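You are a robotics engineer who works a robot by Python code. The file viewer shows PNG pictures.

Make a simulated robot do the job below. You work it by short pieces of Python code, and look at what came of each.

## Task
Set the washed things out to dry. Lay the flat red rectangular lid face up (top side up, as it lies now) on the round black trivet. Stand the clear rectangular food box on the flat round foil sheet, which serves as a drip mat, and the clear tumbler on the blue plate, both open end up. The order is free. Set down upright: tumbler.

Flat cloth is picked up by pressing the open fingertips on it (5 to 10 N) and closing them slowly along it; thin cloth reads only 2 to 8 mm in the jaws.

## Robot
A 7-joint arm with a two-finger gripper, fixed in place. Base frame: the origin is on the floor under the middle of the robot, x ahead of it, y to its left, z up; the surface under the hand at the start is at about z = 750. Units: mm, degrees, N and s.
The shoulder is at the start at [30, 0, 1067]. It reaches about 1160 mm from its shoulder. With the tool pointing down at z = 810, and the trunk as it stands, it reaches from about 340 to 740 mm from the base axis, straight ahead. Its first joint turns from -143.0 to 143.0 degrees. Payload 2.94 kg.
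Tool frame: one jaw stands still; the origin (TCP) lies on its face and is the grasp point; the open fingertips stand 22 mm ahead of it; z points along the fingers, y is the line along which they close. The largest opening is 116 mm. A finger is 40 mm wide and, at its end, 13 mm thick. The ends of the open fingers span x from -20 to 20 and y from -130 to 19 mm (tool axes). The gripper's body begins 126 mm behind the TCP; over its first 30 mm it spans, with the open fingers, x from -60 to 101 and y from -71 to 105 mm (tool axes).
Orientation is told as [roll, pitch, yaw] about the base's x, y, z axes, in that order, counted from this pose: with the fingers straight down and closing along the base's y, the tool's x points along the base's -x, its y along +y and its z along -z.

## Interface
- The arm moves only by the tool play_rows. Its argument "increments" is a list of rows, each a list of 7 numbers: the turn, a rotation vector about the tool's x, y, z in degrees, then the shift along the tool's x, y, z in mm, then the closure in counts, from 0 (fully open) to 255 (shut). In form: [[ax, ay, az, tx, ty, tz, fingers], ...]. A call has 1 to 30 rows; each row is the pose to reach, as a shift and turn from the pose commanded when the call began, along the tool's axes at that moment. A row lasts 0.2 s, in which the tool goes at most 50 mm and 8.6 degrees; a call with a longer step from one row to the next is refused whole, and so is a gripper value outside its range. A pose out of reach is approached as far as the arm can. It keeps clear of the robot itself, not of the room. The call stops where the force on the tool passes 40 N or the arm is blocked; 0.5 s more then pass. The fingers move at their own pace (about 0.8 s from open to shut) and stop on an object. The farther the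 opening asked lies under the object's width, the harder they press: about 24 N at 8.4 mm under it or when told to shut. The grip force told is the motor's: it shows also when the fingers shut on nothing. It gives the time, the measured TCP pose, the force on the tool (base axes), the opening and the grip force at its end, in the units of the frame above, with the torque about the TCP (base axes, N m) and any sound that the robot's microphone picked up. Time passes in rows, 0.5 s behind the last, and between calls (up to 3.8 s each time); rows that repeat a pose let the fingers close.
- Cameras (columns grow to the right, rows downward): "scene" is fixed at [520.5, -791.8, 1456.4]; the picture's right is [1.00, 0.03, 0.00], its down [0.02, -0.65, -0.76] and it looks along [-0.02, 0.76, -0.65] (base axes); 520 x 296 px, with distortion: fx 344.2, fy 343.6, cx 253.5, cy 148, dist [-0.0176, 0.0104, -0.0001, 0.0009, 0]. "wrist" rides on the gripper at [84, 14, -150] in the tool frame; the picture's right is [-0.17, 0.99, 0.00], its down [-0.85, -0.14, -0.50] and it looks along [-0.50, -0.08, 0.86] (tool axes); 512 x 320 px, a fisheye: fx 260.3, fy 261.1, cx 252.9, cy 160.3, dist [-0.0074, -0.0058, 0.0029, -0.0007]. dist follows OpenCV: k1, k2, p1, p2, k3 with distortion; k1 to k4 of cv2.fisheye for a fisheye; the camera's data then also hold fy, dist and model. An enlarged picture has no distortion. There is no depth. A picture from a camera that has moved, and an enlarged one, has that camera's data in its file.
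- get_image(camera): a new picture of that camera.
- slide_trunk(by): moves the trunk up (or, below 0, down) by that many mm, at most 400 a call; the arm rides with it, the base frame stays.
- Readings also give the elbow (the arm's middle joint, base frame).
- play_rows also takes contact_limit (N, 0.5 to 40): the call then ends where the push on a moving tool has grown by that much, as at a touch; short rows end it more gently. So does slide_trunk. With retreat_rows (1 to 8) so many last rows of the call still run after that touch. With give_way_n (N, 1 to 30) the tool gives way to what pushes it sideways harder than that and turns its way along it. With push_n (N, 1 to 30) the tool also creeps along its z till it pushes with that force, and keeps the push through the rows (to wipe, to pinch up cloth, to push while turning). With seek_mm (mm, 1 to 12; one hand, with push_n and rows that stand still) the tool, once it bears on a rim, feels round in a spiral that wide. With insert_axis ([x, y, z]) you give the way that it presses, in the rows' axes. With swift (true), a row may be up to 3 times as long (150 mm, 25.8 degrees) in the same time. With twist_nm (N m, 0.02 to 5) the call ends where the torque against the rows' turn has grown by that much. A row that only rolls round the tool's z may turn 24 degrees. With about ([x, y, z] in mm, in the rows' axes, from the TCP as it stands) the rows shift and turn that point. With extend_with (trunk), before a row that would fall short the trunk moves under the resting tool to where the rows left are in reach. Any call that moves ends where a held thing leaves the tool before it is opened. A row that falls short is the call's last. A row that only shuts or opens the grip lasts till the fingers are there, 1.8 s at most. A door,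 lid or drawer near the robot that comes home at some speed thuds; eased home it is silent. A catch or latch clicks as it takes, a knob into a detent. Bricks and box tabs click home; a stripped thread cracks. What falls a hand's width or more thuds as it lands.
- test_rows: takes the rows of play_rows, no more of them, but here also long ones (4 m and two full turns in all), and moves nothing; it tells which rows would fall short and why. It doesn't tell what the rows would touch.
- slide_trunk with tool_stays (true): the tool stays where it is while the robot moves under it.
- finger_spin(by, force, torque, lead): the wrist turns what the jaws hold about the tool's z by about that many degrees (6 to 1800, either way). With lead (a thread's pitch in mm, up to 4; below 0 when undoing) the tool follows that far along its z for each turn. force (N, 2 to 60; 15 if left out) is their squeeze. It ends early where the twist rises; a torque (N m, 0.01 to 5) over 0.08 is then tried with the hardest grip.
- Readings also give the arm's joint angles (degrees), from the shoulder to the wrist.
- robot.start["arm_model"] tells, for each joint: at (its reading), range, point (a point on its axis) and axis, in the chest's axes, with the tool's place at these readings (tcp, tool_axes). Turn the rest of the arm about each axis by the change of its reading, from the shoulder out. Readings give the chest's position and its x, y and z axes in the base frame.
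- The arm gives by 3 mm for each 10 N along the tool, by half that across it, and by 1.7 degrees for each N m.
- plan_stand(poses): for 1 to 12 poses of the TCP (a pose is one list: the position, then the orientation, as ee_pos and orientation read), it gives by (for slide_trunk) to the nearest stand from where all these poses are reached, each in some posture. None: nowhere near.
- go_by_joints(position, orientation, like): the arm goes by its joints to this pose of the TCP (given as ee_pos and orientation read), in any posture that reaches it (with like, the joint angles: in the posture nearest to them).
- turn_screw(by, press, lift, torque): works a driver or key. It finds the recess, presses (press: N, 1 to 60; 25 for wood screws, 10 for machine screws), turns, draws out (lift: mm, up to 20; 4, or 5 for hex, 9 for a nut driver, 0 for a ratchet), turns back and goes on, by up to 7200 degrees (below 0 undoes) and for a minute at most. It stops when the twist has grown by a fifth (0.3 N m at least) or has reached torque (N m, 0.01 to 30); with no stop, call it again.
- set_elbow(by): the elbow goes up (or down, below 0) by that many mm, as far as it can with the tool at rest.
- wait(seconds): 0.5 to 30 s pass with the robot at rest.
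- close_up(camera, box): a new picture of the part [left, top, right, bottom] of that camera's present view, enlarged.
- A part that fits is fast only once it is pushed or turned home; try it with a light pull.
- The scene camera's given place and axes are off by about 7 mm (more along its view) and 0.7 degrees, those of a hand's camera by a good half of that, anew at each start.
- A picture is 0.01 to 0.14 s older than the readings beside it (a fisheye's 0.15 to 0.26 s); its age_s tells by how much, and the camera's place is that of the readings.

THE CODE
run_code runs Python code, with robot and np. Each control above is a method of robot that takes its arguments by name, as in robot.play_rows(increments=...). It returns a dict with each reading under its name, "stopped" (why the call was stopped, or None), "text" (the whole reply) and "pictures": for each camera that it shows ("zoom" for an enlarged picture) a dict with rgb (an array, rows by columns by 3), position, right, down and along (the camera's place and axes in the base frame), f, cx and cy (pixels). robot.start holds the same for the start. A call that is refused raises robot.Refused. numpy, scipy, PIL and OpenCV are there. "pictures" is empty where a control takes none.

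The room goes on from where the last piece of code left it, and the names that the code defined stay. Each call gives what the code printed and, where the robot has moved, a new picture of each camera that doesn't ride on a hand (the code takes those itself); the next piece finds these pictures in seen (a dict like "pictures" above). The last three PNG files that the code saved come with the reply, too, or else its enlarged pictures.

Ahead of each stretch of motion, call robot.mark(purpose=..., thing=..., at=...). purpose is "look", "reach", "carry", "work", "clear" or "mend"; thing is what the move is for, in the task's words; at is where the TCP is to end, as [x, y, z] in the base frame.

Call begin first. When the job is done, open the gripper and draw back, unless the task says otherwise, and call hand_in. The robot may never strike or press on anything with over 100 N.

Request:
begin()

```text
The code runs in /workdir/runs/start0.
time: 0.0
ee_pos: [506.0, -79.8, 1016.5]
orientation: [0.0, -0.1, 0.0]
force: [-0.5, 0.9, 0.2]
torque: [0.0, 0.01, -0.01]
finger_gap: 116.0
finger_force: 0.1
joint angles: [7.8, 10.1, 2.3, 25.3, -5.2, 16.2, -6.7]
elbow: [353.9, -57.4, 1492.1]
trunk travel left (down, up): [-246.0, 244.0]
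chest position: [2.4, -0.9, 1152.5]
chest axes: [[1.0, 0.0002, -0.0017], [-0.0002, 1.0, 0.0003], [0.0017, -0.0003, 1.0]]
at 0 s; pictures: scene
```

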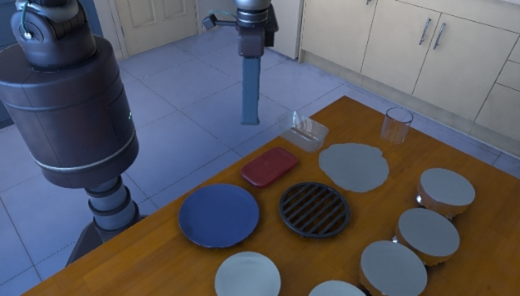

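```python
from PIL import Image
import cv2
print(robot.start.keys())
print(robot.start['arm_model'])
s=robot.get_image(camera='scene'); w=robot.get_image(camera='wrist')
for k,v in s['pictures']['scene'].items():
    if k!='rgb': print(k,v)
for k,v in w['pictures']['wrist'].items():
    if k!='rgb': print(k,v)
S0=s['pictures']['scene'];W0=w['pictures']['wrist']
Image.fromarray(S0['rgb']).resize((1560,888),Image.LANCZOS).save('s.png')
Image.fromarray(W0['rgb']).resize((1536,960),Image.LANCZOS).save('w.png')
```

```text
dict_keys(['stopped', 'text', 'time', 'ee_pos', 'orientation', 'force', 'torque', 'finger_gap', 'finger_force', 'joint angles', 'elbow', 'trunk travel left (down, up)', 'chest position', 'chest axes', 'pictures', 'arm_model'])
{'at': [7.81, 10.15, 2.26, 25.26, -5.19, 16.16, -6.69], 'range': [[-141.0, 141.0], [-24.0, 37.0], [-36.0, 36.0], [-17.0, 37.0], [-164.0, 164.0], [-39.0, 39.0], [-172.0, 172.0]], 'point': [[28.2, 0.4, -84.0], [63.2, -4.4, 132.2], [131.0, -16.4, 249.8], [350.1, -61.6, 338.5], [400.9, -67.5, 293.5], [501.7, -79.3, 130.3], [501.9, -79.3, 70.3]], 'axis': [[0.0017, -0.0003, -1.0], [0.4077, 2.9722, -0.0003], [1.71, -0.2347, -1.0103], [0.6997, 3.9289, 0.2716], [0.7455, -0.0871, -0.6608], [0.3481, 2.9797, 0.0], [0.0027, -0.0003, -1.0]], 'slides': [False, False, False, False, False, False, False], 'tcp': [502.5, -79.4, -132.7], 'tool_axes': [[-1.0, -0.0005, -0.0027], [-0.0005, 1.0, -0.0003], [0.0027, -0.0003, -1.0]]}
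position [ 520.5 -791.8 1456.4]
right [0.9996 0.0287 0.    ]
down [ 0.0187 -0.6523 -0.7578]
along [-0.0217  0.7575 -0.6525]
f 344.2
cx 253.5
cy 148.0
fy 343.6
dist [-0.0176  0.0104 -0.0001  0.0009  0.    ]
model radial
age_s 0.079
position [ 422.4  -65.5 1165.8]
right [1.642e-01 9.864e-01 8.000e-04]
down [ 0.853  -0.1424  0.5023]
along [ 0.4956 -0.0819 -0.8647]
f 260.3
cx 252.9
cy 160.3
fy 261.1
dist [-0.0074 -0.0058  0.0029 -0.0007]
model fisheye
age_s 0.181
at 0 s; pictures: s.png, w.png
```

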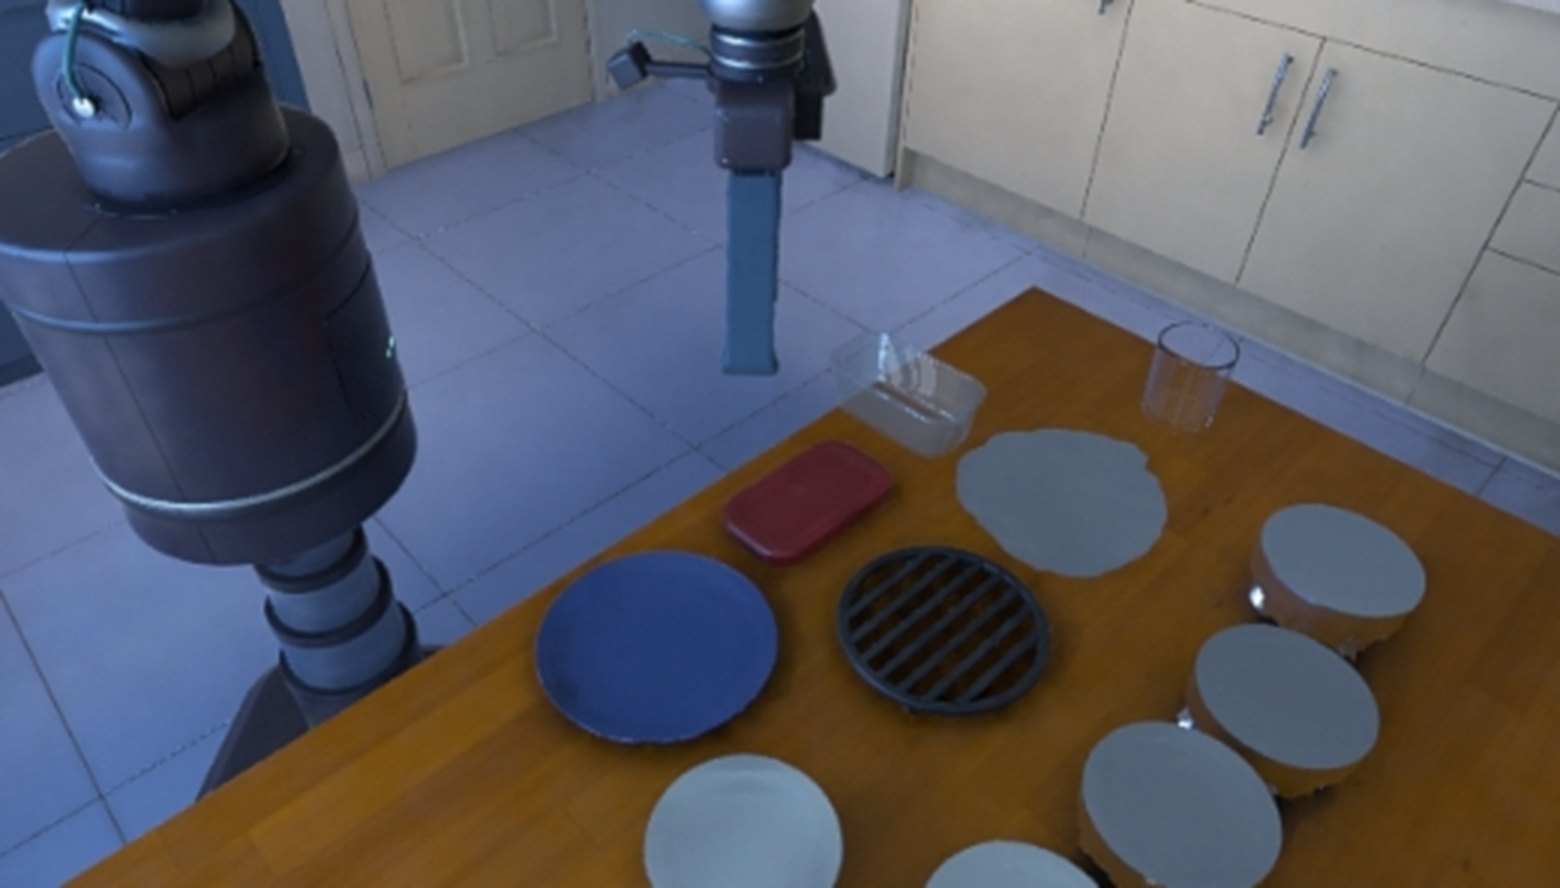

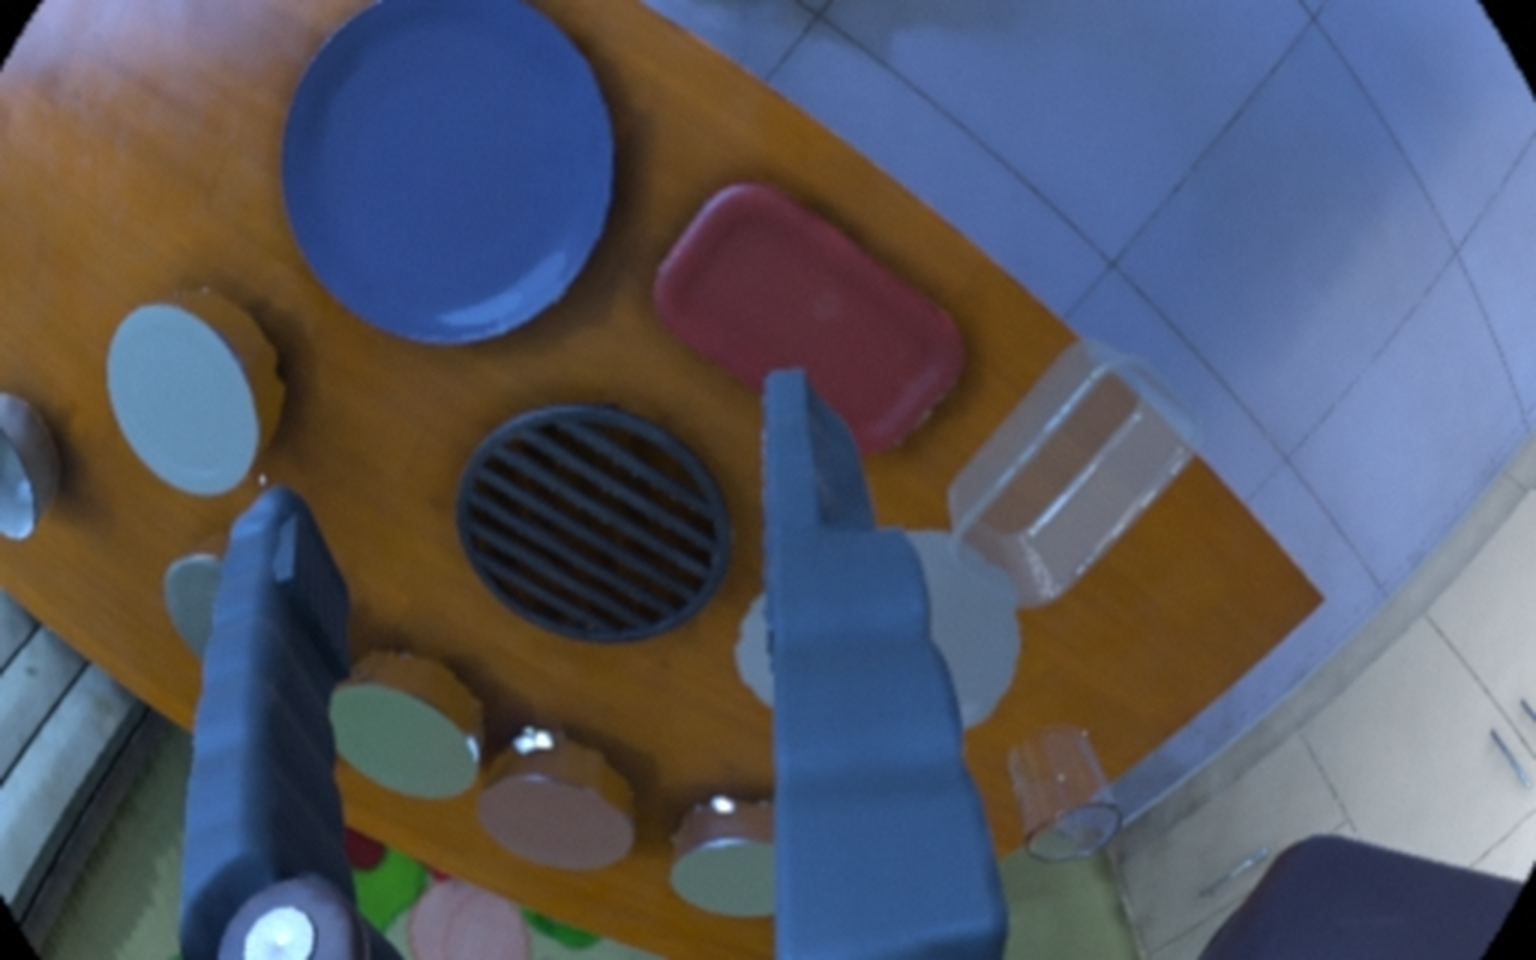

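```python
def zoom(cam,box,name):
    r=robot.close_up(camera=cam,box=box); p=r['pictures']['zoom']
    print({k:v for k,v in p.items() if k!='rgb'},p['rgb'].shape)
    Image.fromarray(p['rgb']).save(name); return p
Zb=zoom('scene',[265,100,345,160],'zb.png')
Zt=zoom('scene',[360,95,440,155],'zt.png')
Zl=zoom('scene',[230,138,310,198],'zl.png')
```

```text
{'position': array([ 520.5, -791.8, 1456.4]), 'right': array([0.9996, 0.0287, 0.    ]), 'down': array([ 0.0187, -0.6523, -0.7578]), 'along': array([-0.0217,  0.7575, -0.6525]), 'f': 1688.1, 'cx': 7.3, 'cy': 236.1, 'age_s': 0.079} (295, 520, 3)
{'position': array([ 520.5, -791.8, 1456.4]), 'right': array([0.9996, 0.0287, 0.    ]), 'down': array([ 0.0187, -0.6523, -0.7578]), 'along': array([-0.0217,  0.7575, -0.6525]), 'f': 1685.7, 'cx': -459.4, 'cy': 260.8, 'age_s': 0.079} (295, 520, 3)
{'position': array([ 520.5, -791.8, 1456.4]), 'right': array([0.9996, 0.0287, 0.    ]), 'down': array([ 0.0187, -0.6523, -0.7578]), 'along': array([-0.0217,  0.7575, -0.6525]), 'f': 1690.4, 'cx': 178.8, 'cy': 49.2, 'age_s': 0.079} (295, 520, 3)
at 0 s; pictures: zb.png, zt.png, zl.png
```

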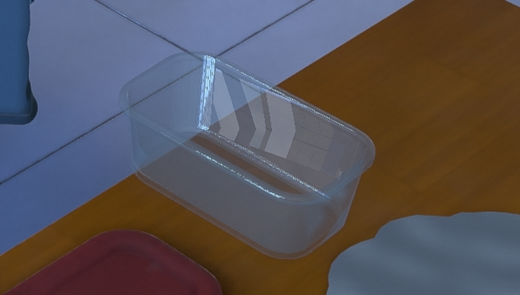

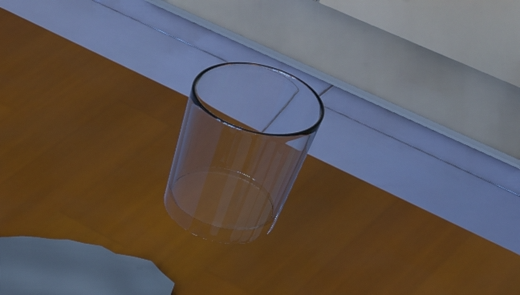

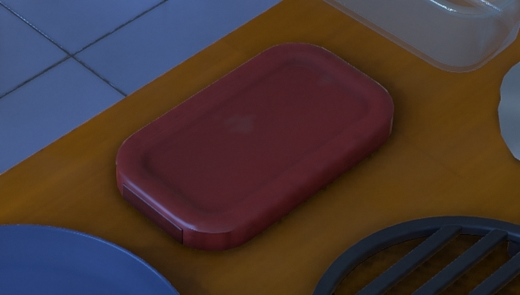

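```python
def zoom(cam,box,name,sc=3):
    r=robot.close_up(camera=cam,box=box); p=r['pictures']['zoom']
    print({k:v for k,v in p.items() if k!='rgb'},p['rgb'].shape)
    im=Image.fromarray(p['rgb']); im.resize((im.width*sc,im.height*sc),Image.BICUBIC).save(name); return p
Zt=zoom('scene',[370,102,424,148],'zt.png')
Wt=zoom('wrist',[320,235,390,295],'wt.png')
Wb=zoom('wrist',[305,105,410,210],'wb.png')
```

```text
{'position': array([ 520.5, -791.8, 1456.4]), 'right': array([0.9996, 0.0287, 0.    ]), 'down': array([ 0.0187, -0.6523, -0.7578]), 'along': array([-0.0217,  0.7575, -0.6525]), 'f': 2197.8, 'cx': -658.0, 'cy': 295.2, 'age_s': 0.079} (295, 520, 3)
{'position': array([ 422.4,  -65.5, 1165.8]), 'right': array([1.642e-01, 9.864e-01, 8.000e-04]), 'down': array([ 0.853 , -0.1424,  0.5023]), 'along': array([ 0.4956, -0.0819, -0.8647]), 'f': 1339.0, 'cx': -363.9, 'cy': -374.7, 'age_s': 0.181} (512, 512, 3)
{'position': array([ 422.4,  -65.5, 1165.8]), 'right': array([1.642e-01, 9.864e-01, 8.000e-04]), 'down': array([ 0.853 , -0.1424,  0.5023]), 'along': array([ 0.4956, -0.0819, -0.8647]), 'f': 1018.4, 'cx': -206.7, 'cy': 269.2, 'age_s': 0.181} (512, 512, 3)
at 0 s; pictures: zt.png, wt.png, wb.png
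```

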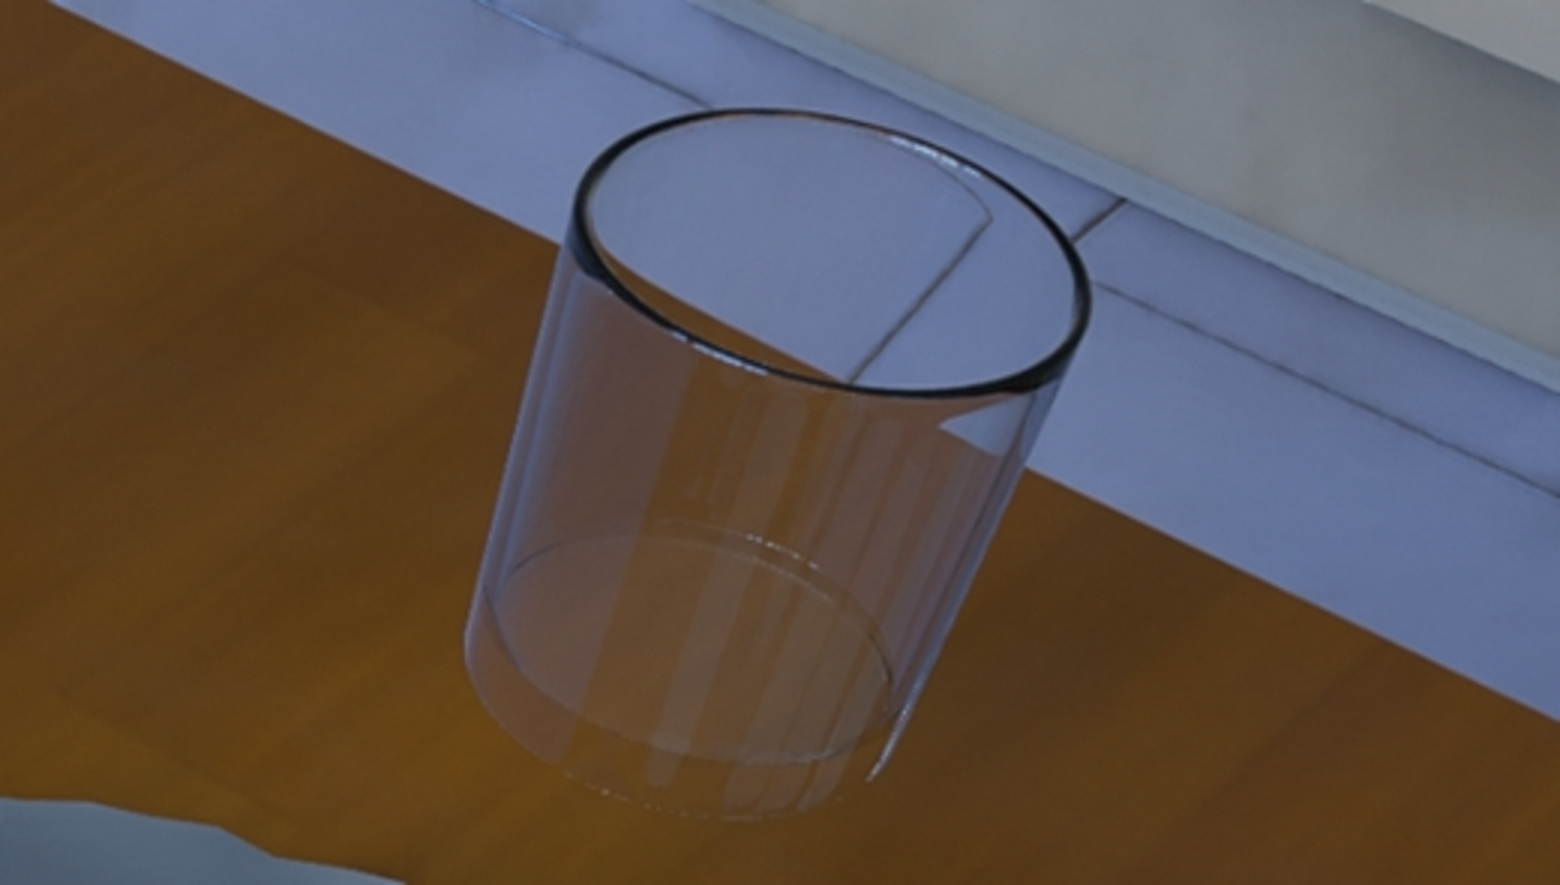

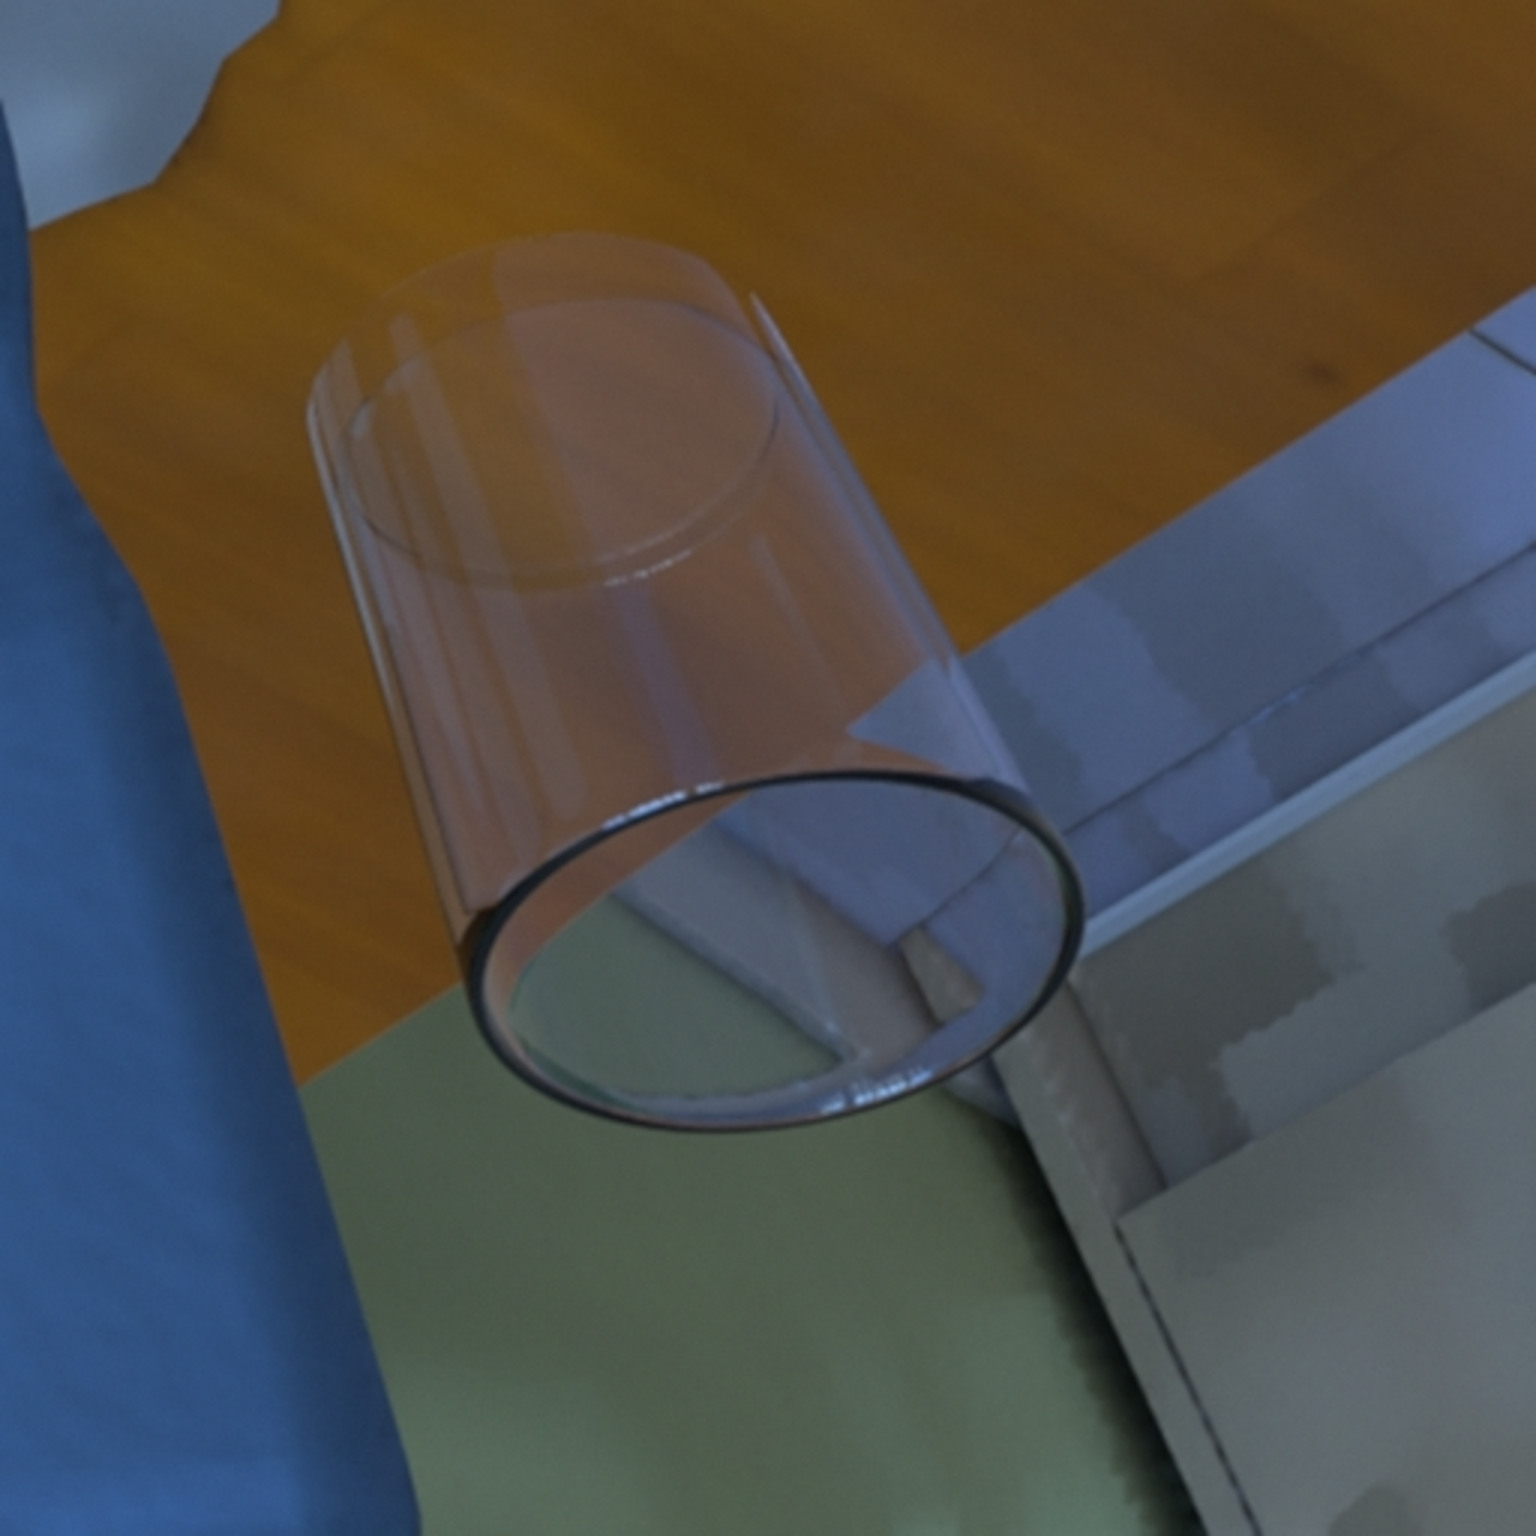

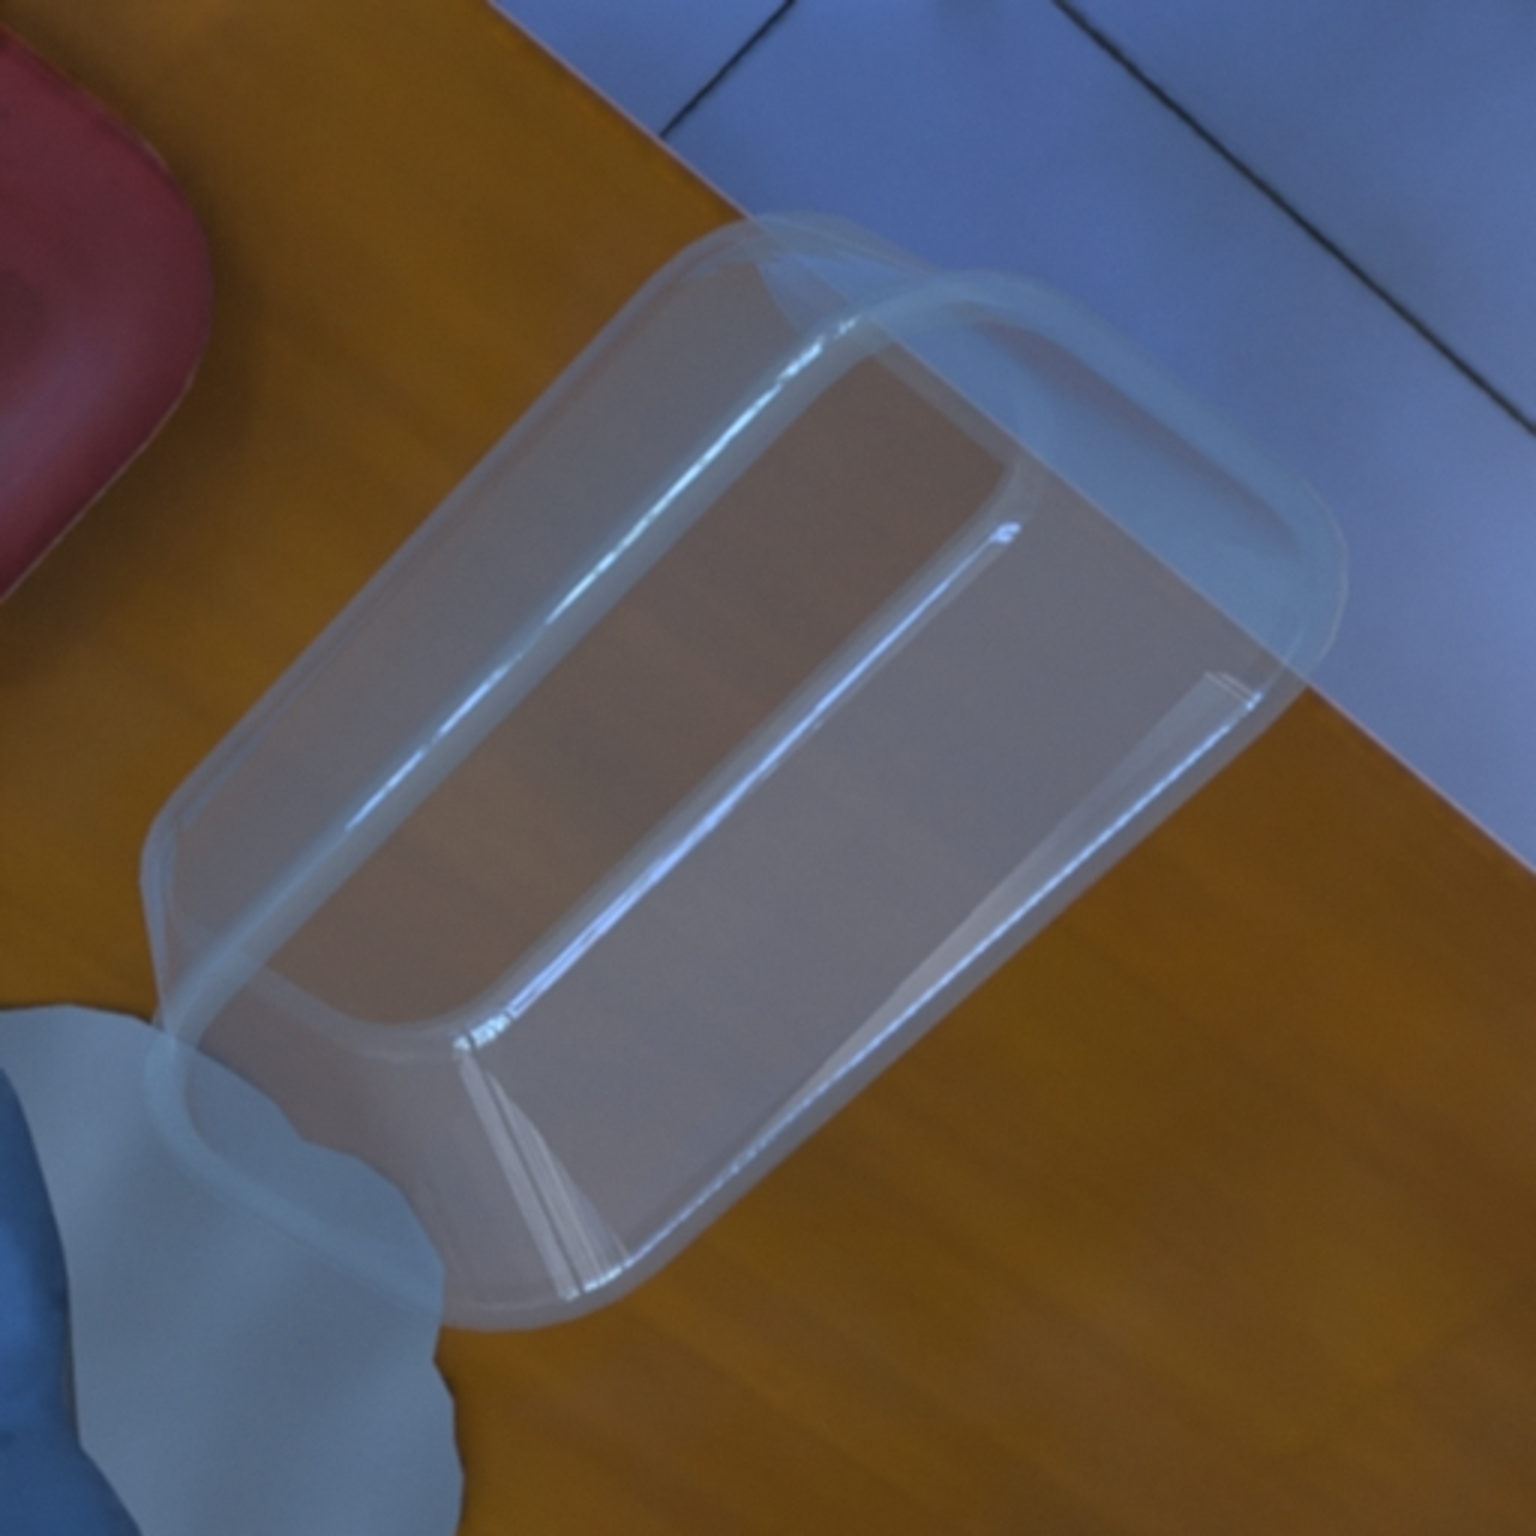

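```python
Zb=zoom('scene',[270,106,336,156],'zb.png')
Zl=zoom('scene',[236,143,302,192],'zl.png')
Wl=zoom('wrist',[212,50,328,160],'wl.png')
```

```text
{'position': array([ 520.5, -791.8, 1456.4]), 'right': array([0.9996, 0.0287, 0.    ]), 'down': array([ 0.0187, -0.6523, -0.7578]), 'along': array([-0.0217,  0.7575, -0.6525]), 'f': 2029.0, 'cx': -32.0, 'cy': 247.9, 'age_s': 0.079} (295, 520, 3)
{'position': array([ 520.5, -791.8, 1456.4]), 'right': array([0.9996, 0.0287, 0.    ]), 'down': array([ 0.0187, -0.6523, -0.7578]), 'along': array([-0.0217,  0.7575, -0.6525]), 'f': 2070.5, 'cx': 166.6, 'cy': 30.1, 'age_s': 0.079} (295, 520, 3)
{'position': array([ 422.4,  -65.5, 1165.8]), 'right': array([1.642e-01, 9.864e-01, 8.000e-04]), 'down': array([ 0.853 , -0.1424,  0.5023]), 'along': array([ 0.4956, -0.0819, -0.8647]), 'f': 1052.3, 'cx': 177.6, 'cy': 500.9, 'age_s': 0.181} (512, 512, 3)
at 0 s; pictures: zb.png, zl.png, wl.png
```

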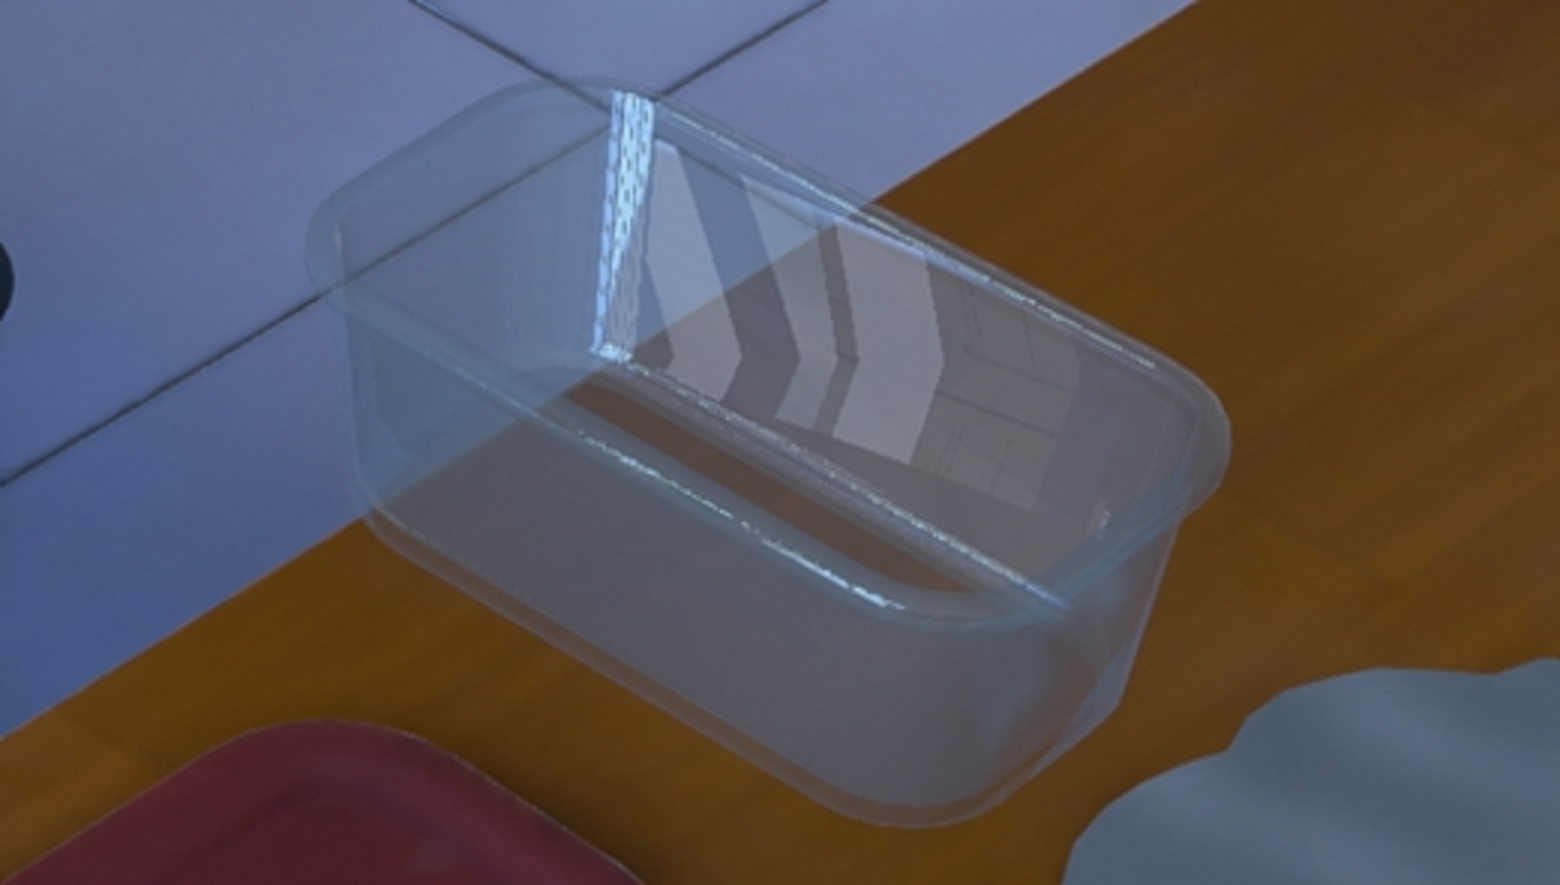

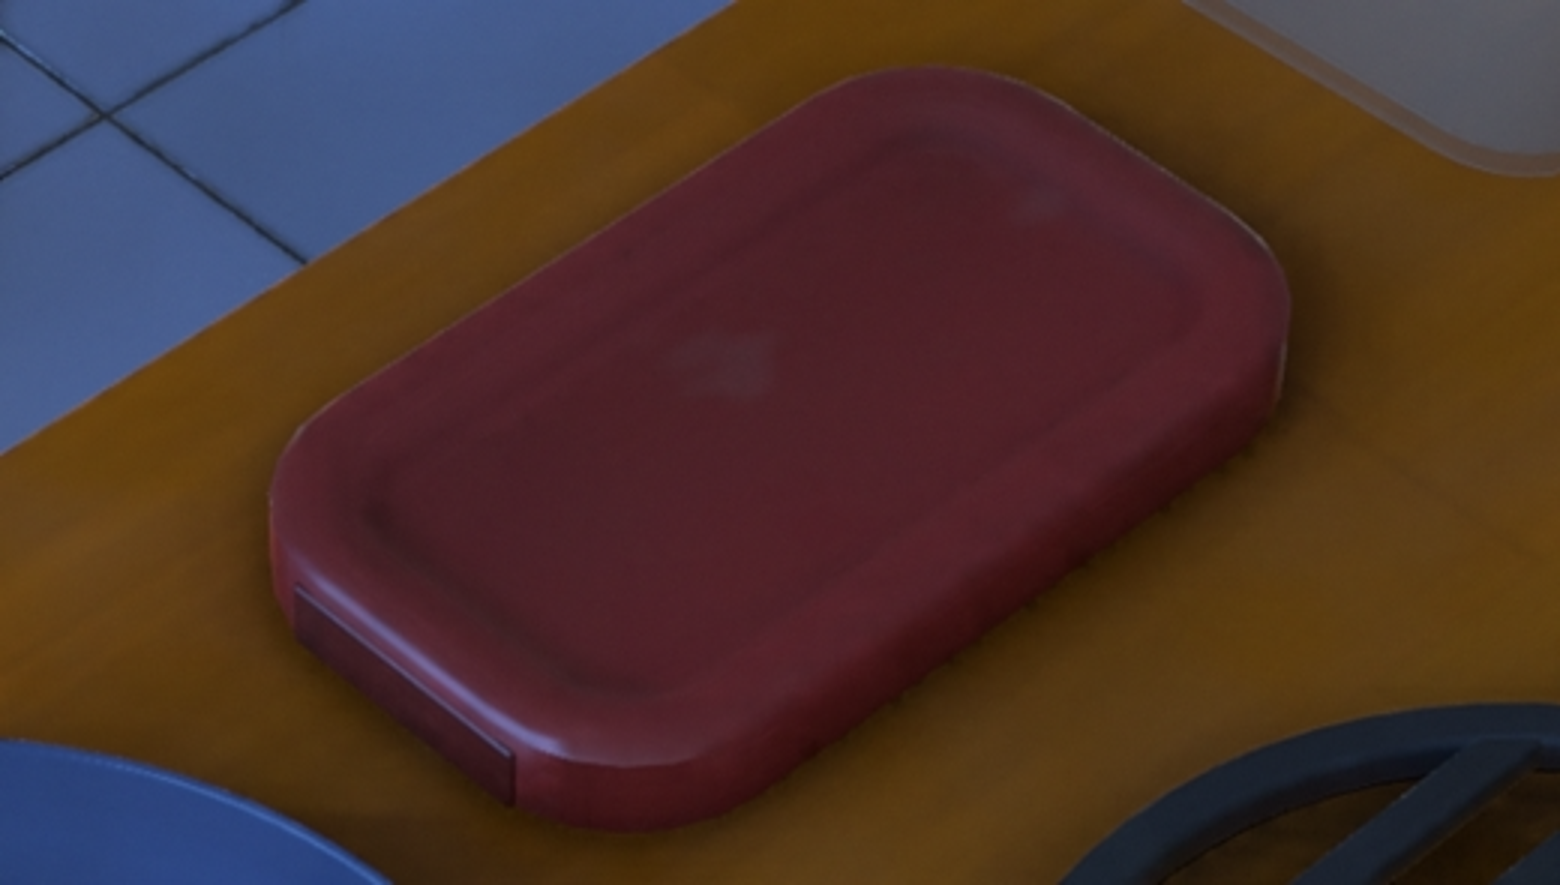

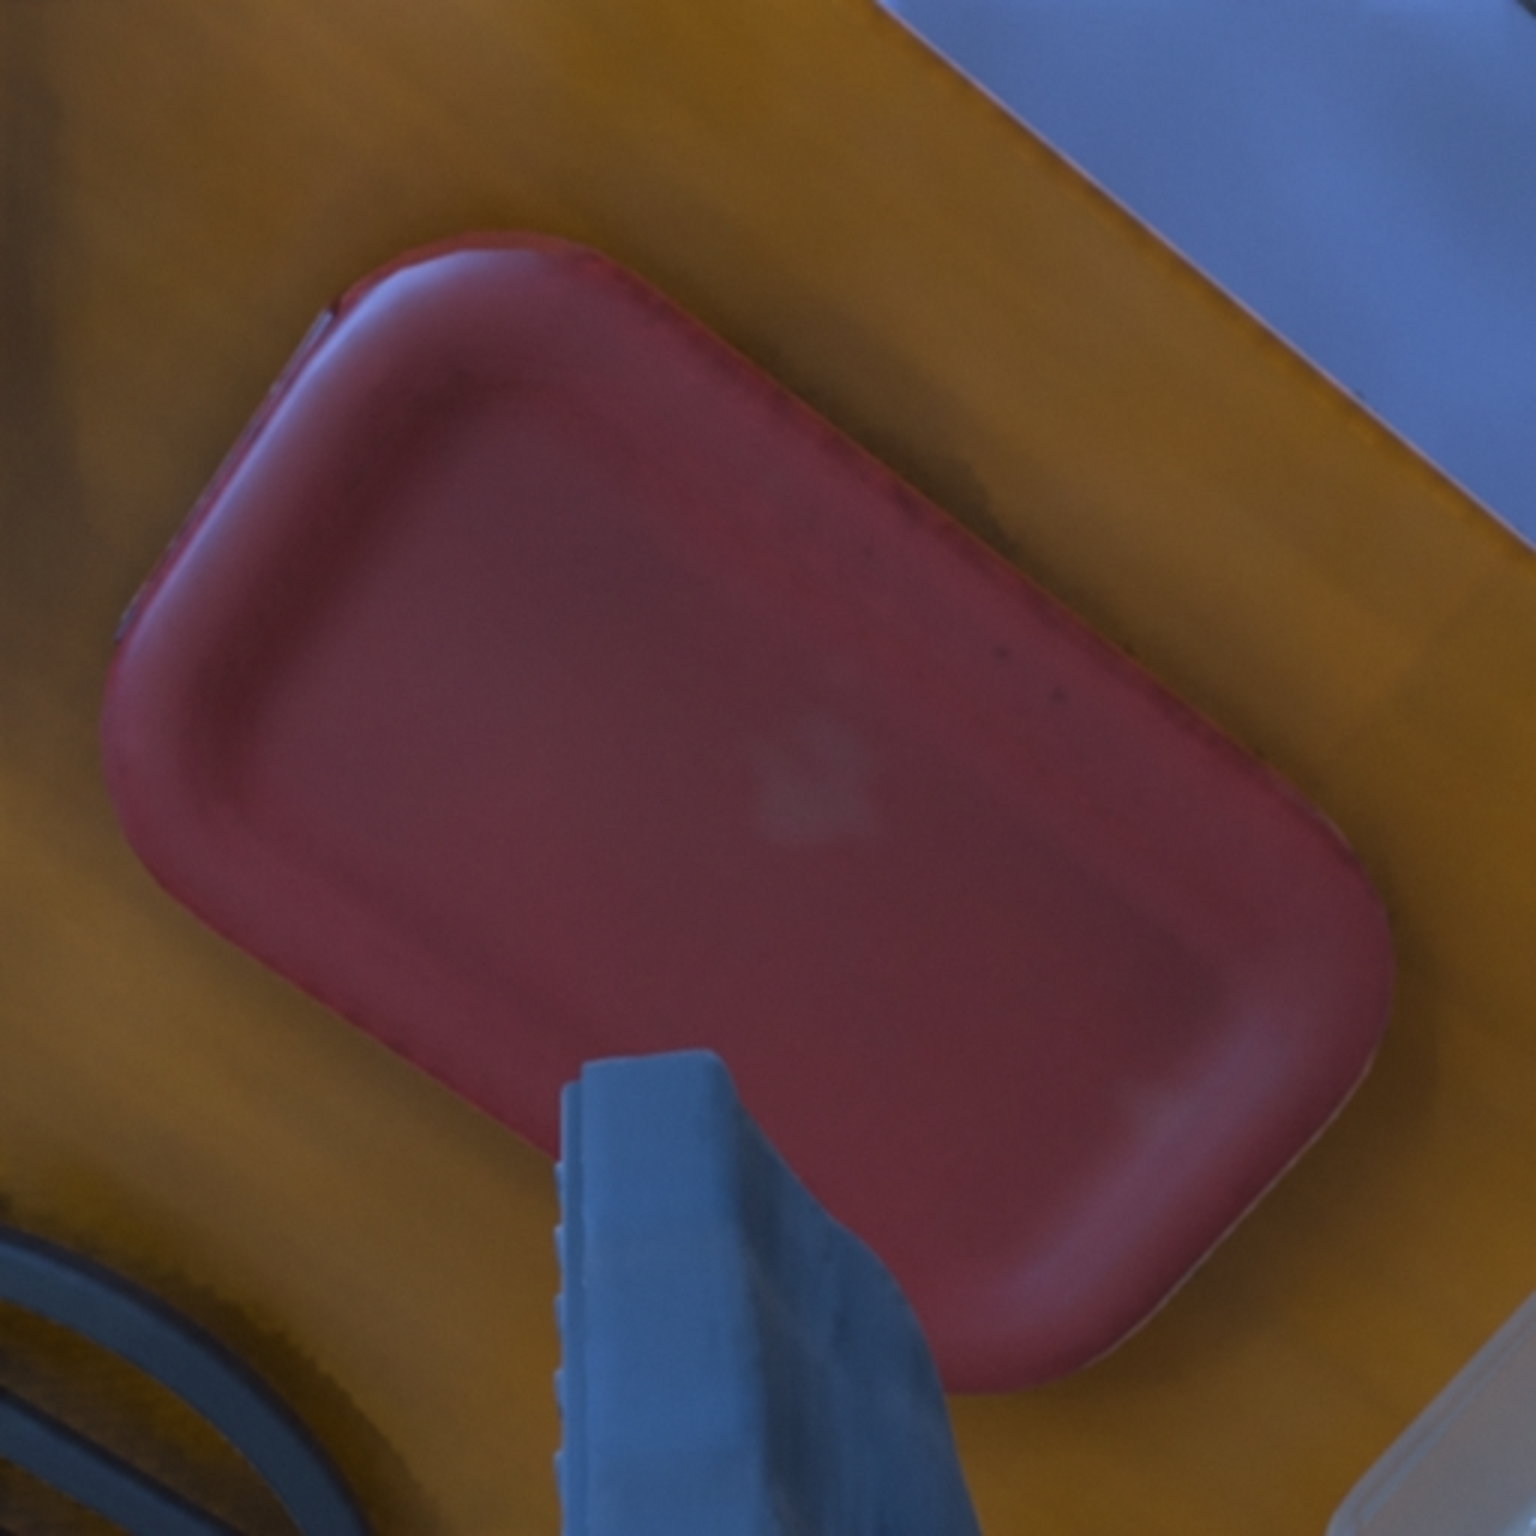

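```python
Zv=zoom('scene',[272,176,356,244],'zv.png')
Zp=zoom('scene',[172,178,266,254],'zp.png')
Zf=zoom('scene',[312,136,396,198],'zf.png')
```

```text
{'position': array([ 520.5, -791.8, 1456.4]), 'right': array([0.9996, 0.0287, 0.    ]), 'down': array([ 0.0187, -0.6523, -0.7578]), 'along': array([-0.0217,  0.7575, -0.6525]), 'f': 1485.9, 'cx': -1.6, 'cy': -121.0, 'age_s': 0.079} (295, 520, 3)
{'position': array([ 520.5, -791.8, 1456.4]), 'right': array([0.9996, 0.0287, 0.    ]), 'down': array([ 0.0187, -0.6523, -0.7578]), 'along': array([-0.0217,  0.7575, -0.6525]), 'f': 1328.3, 'cx': 393.7, 'cy': -116.0, 'age_s': 0.079} (295, 520, 3)
{'position': array([ 520.5, -791.8, 1456.4]), 'right': array([0.9996, 0.0287, 0.    ]), 'down': array([ 0.0187, -0.6523, -0.7578]), 'along': array([-0.0217,  0.7575, -0.6525]), 'f': 1633.6, 'cx': -217.8, 'cy': 57.0, 'age_s': 0.079} (295, 520, 3)
at 0 s; pictures: zv.png, zp.png, zf.png
```

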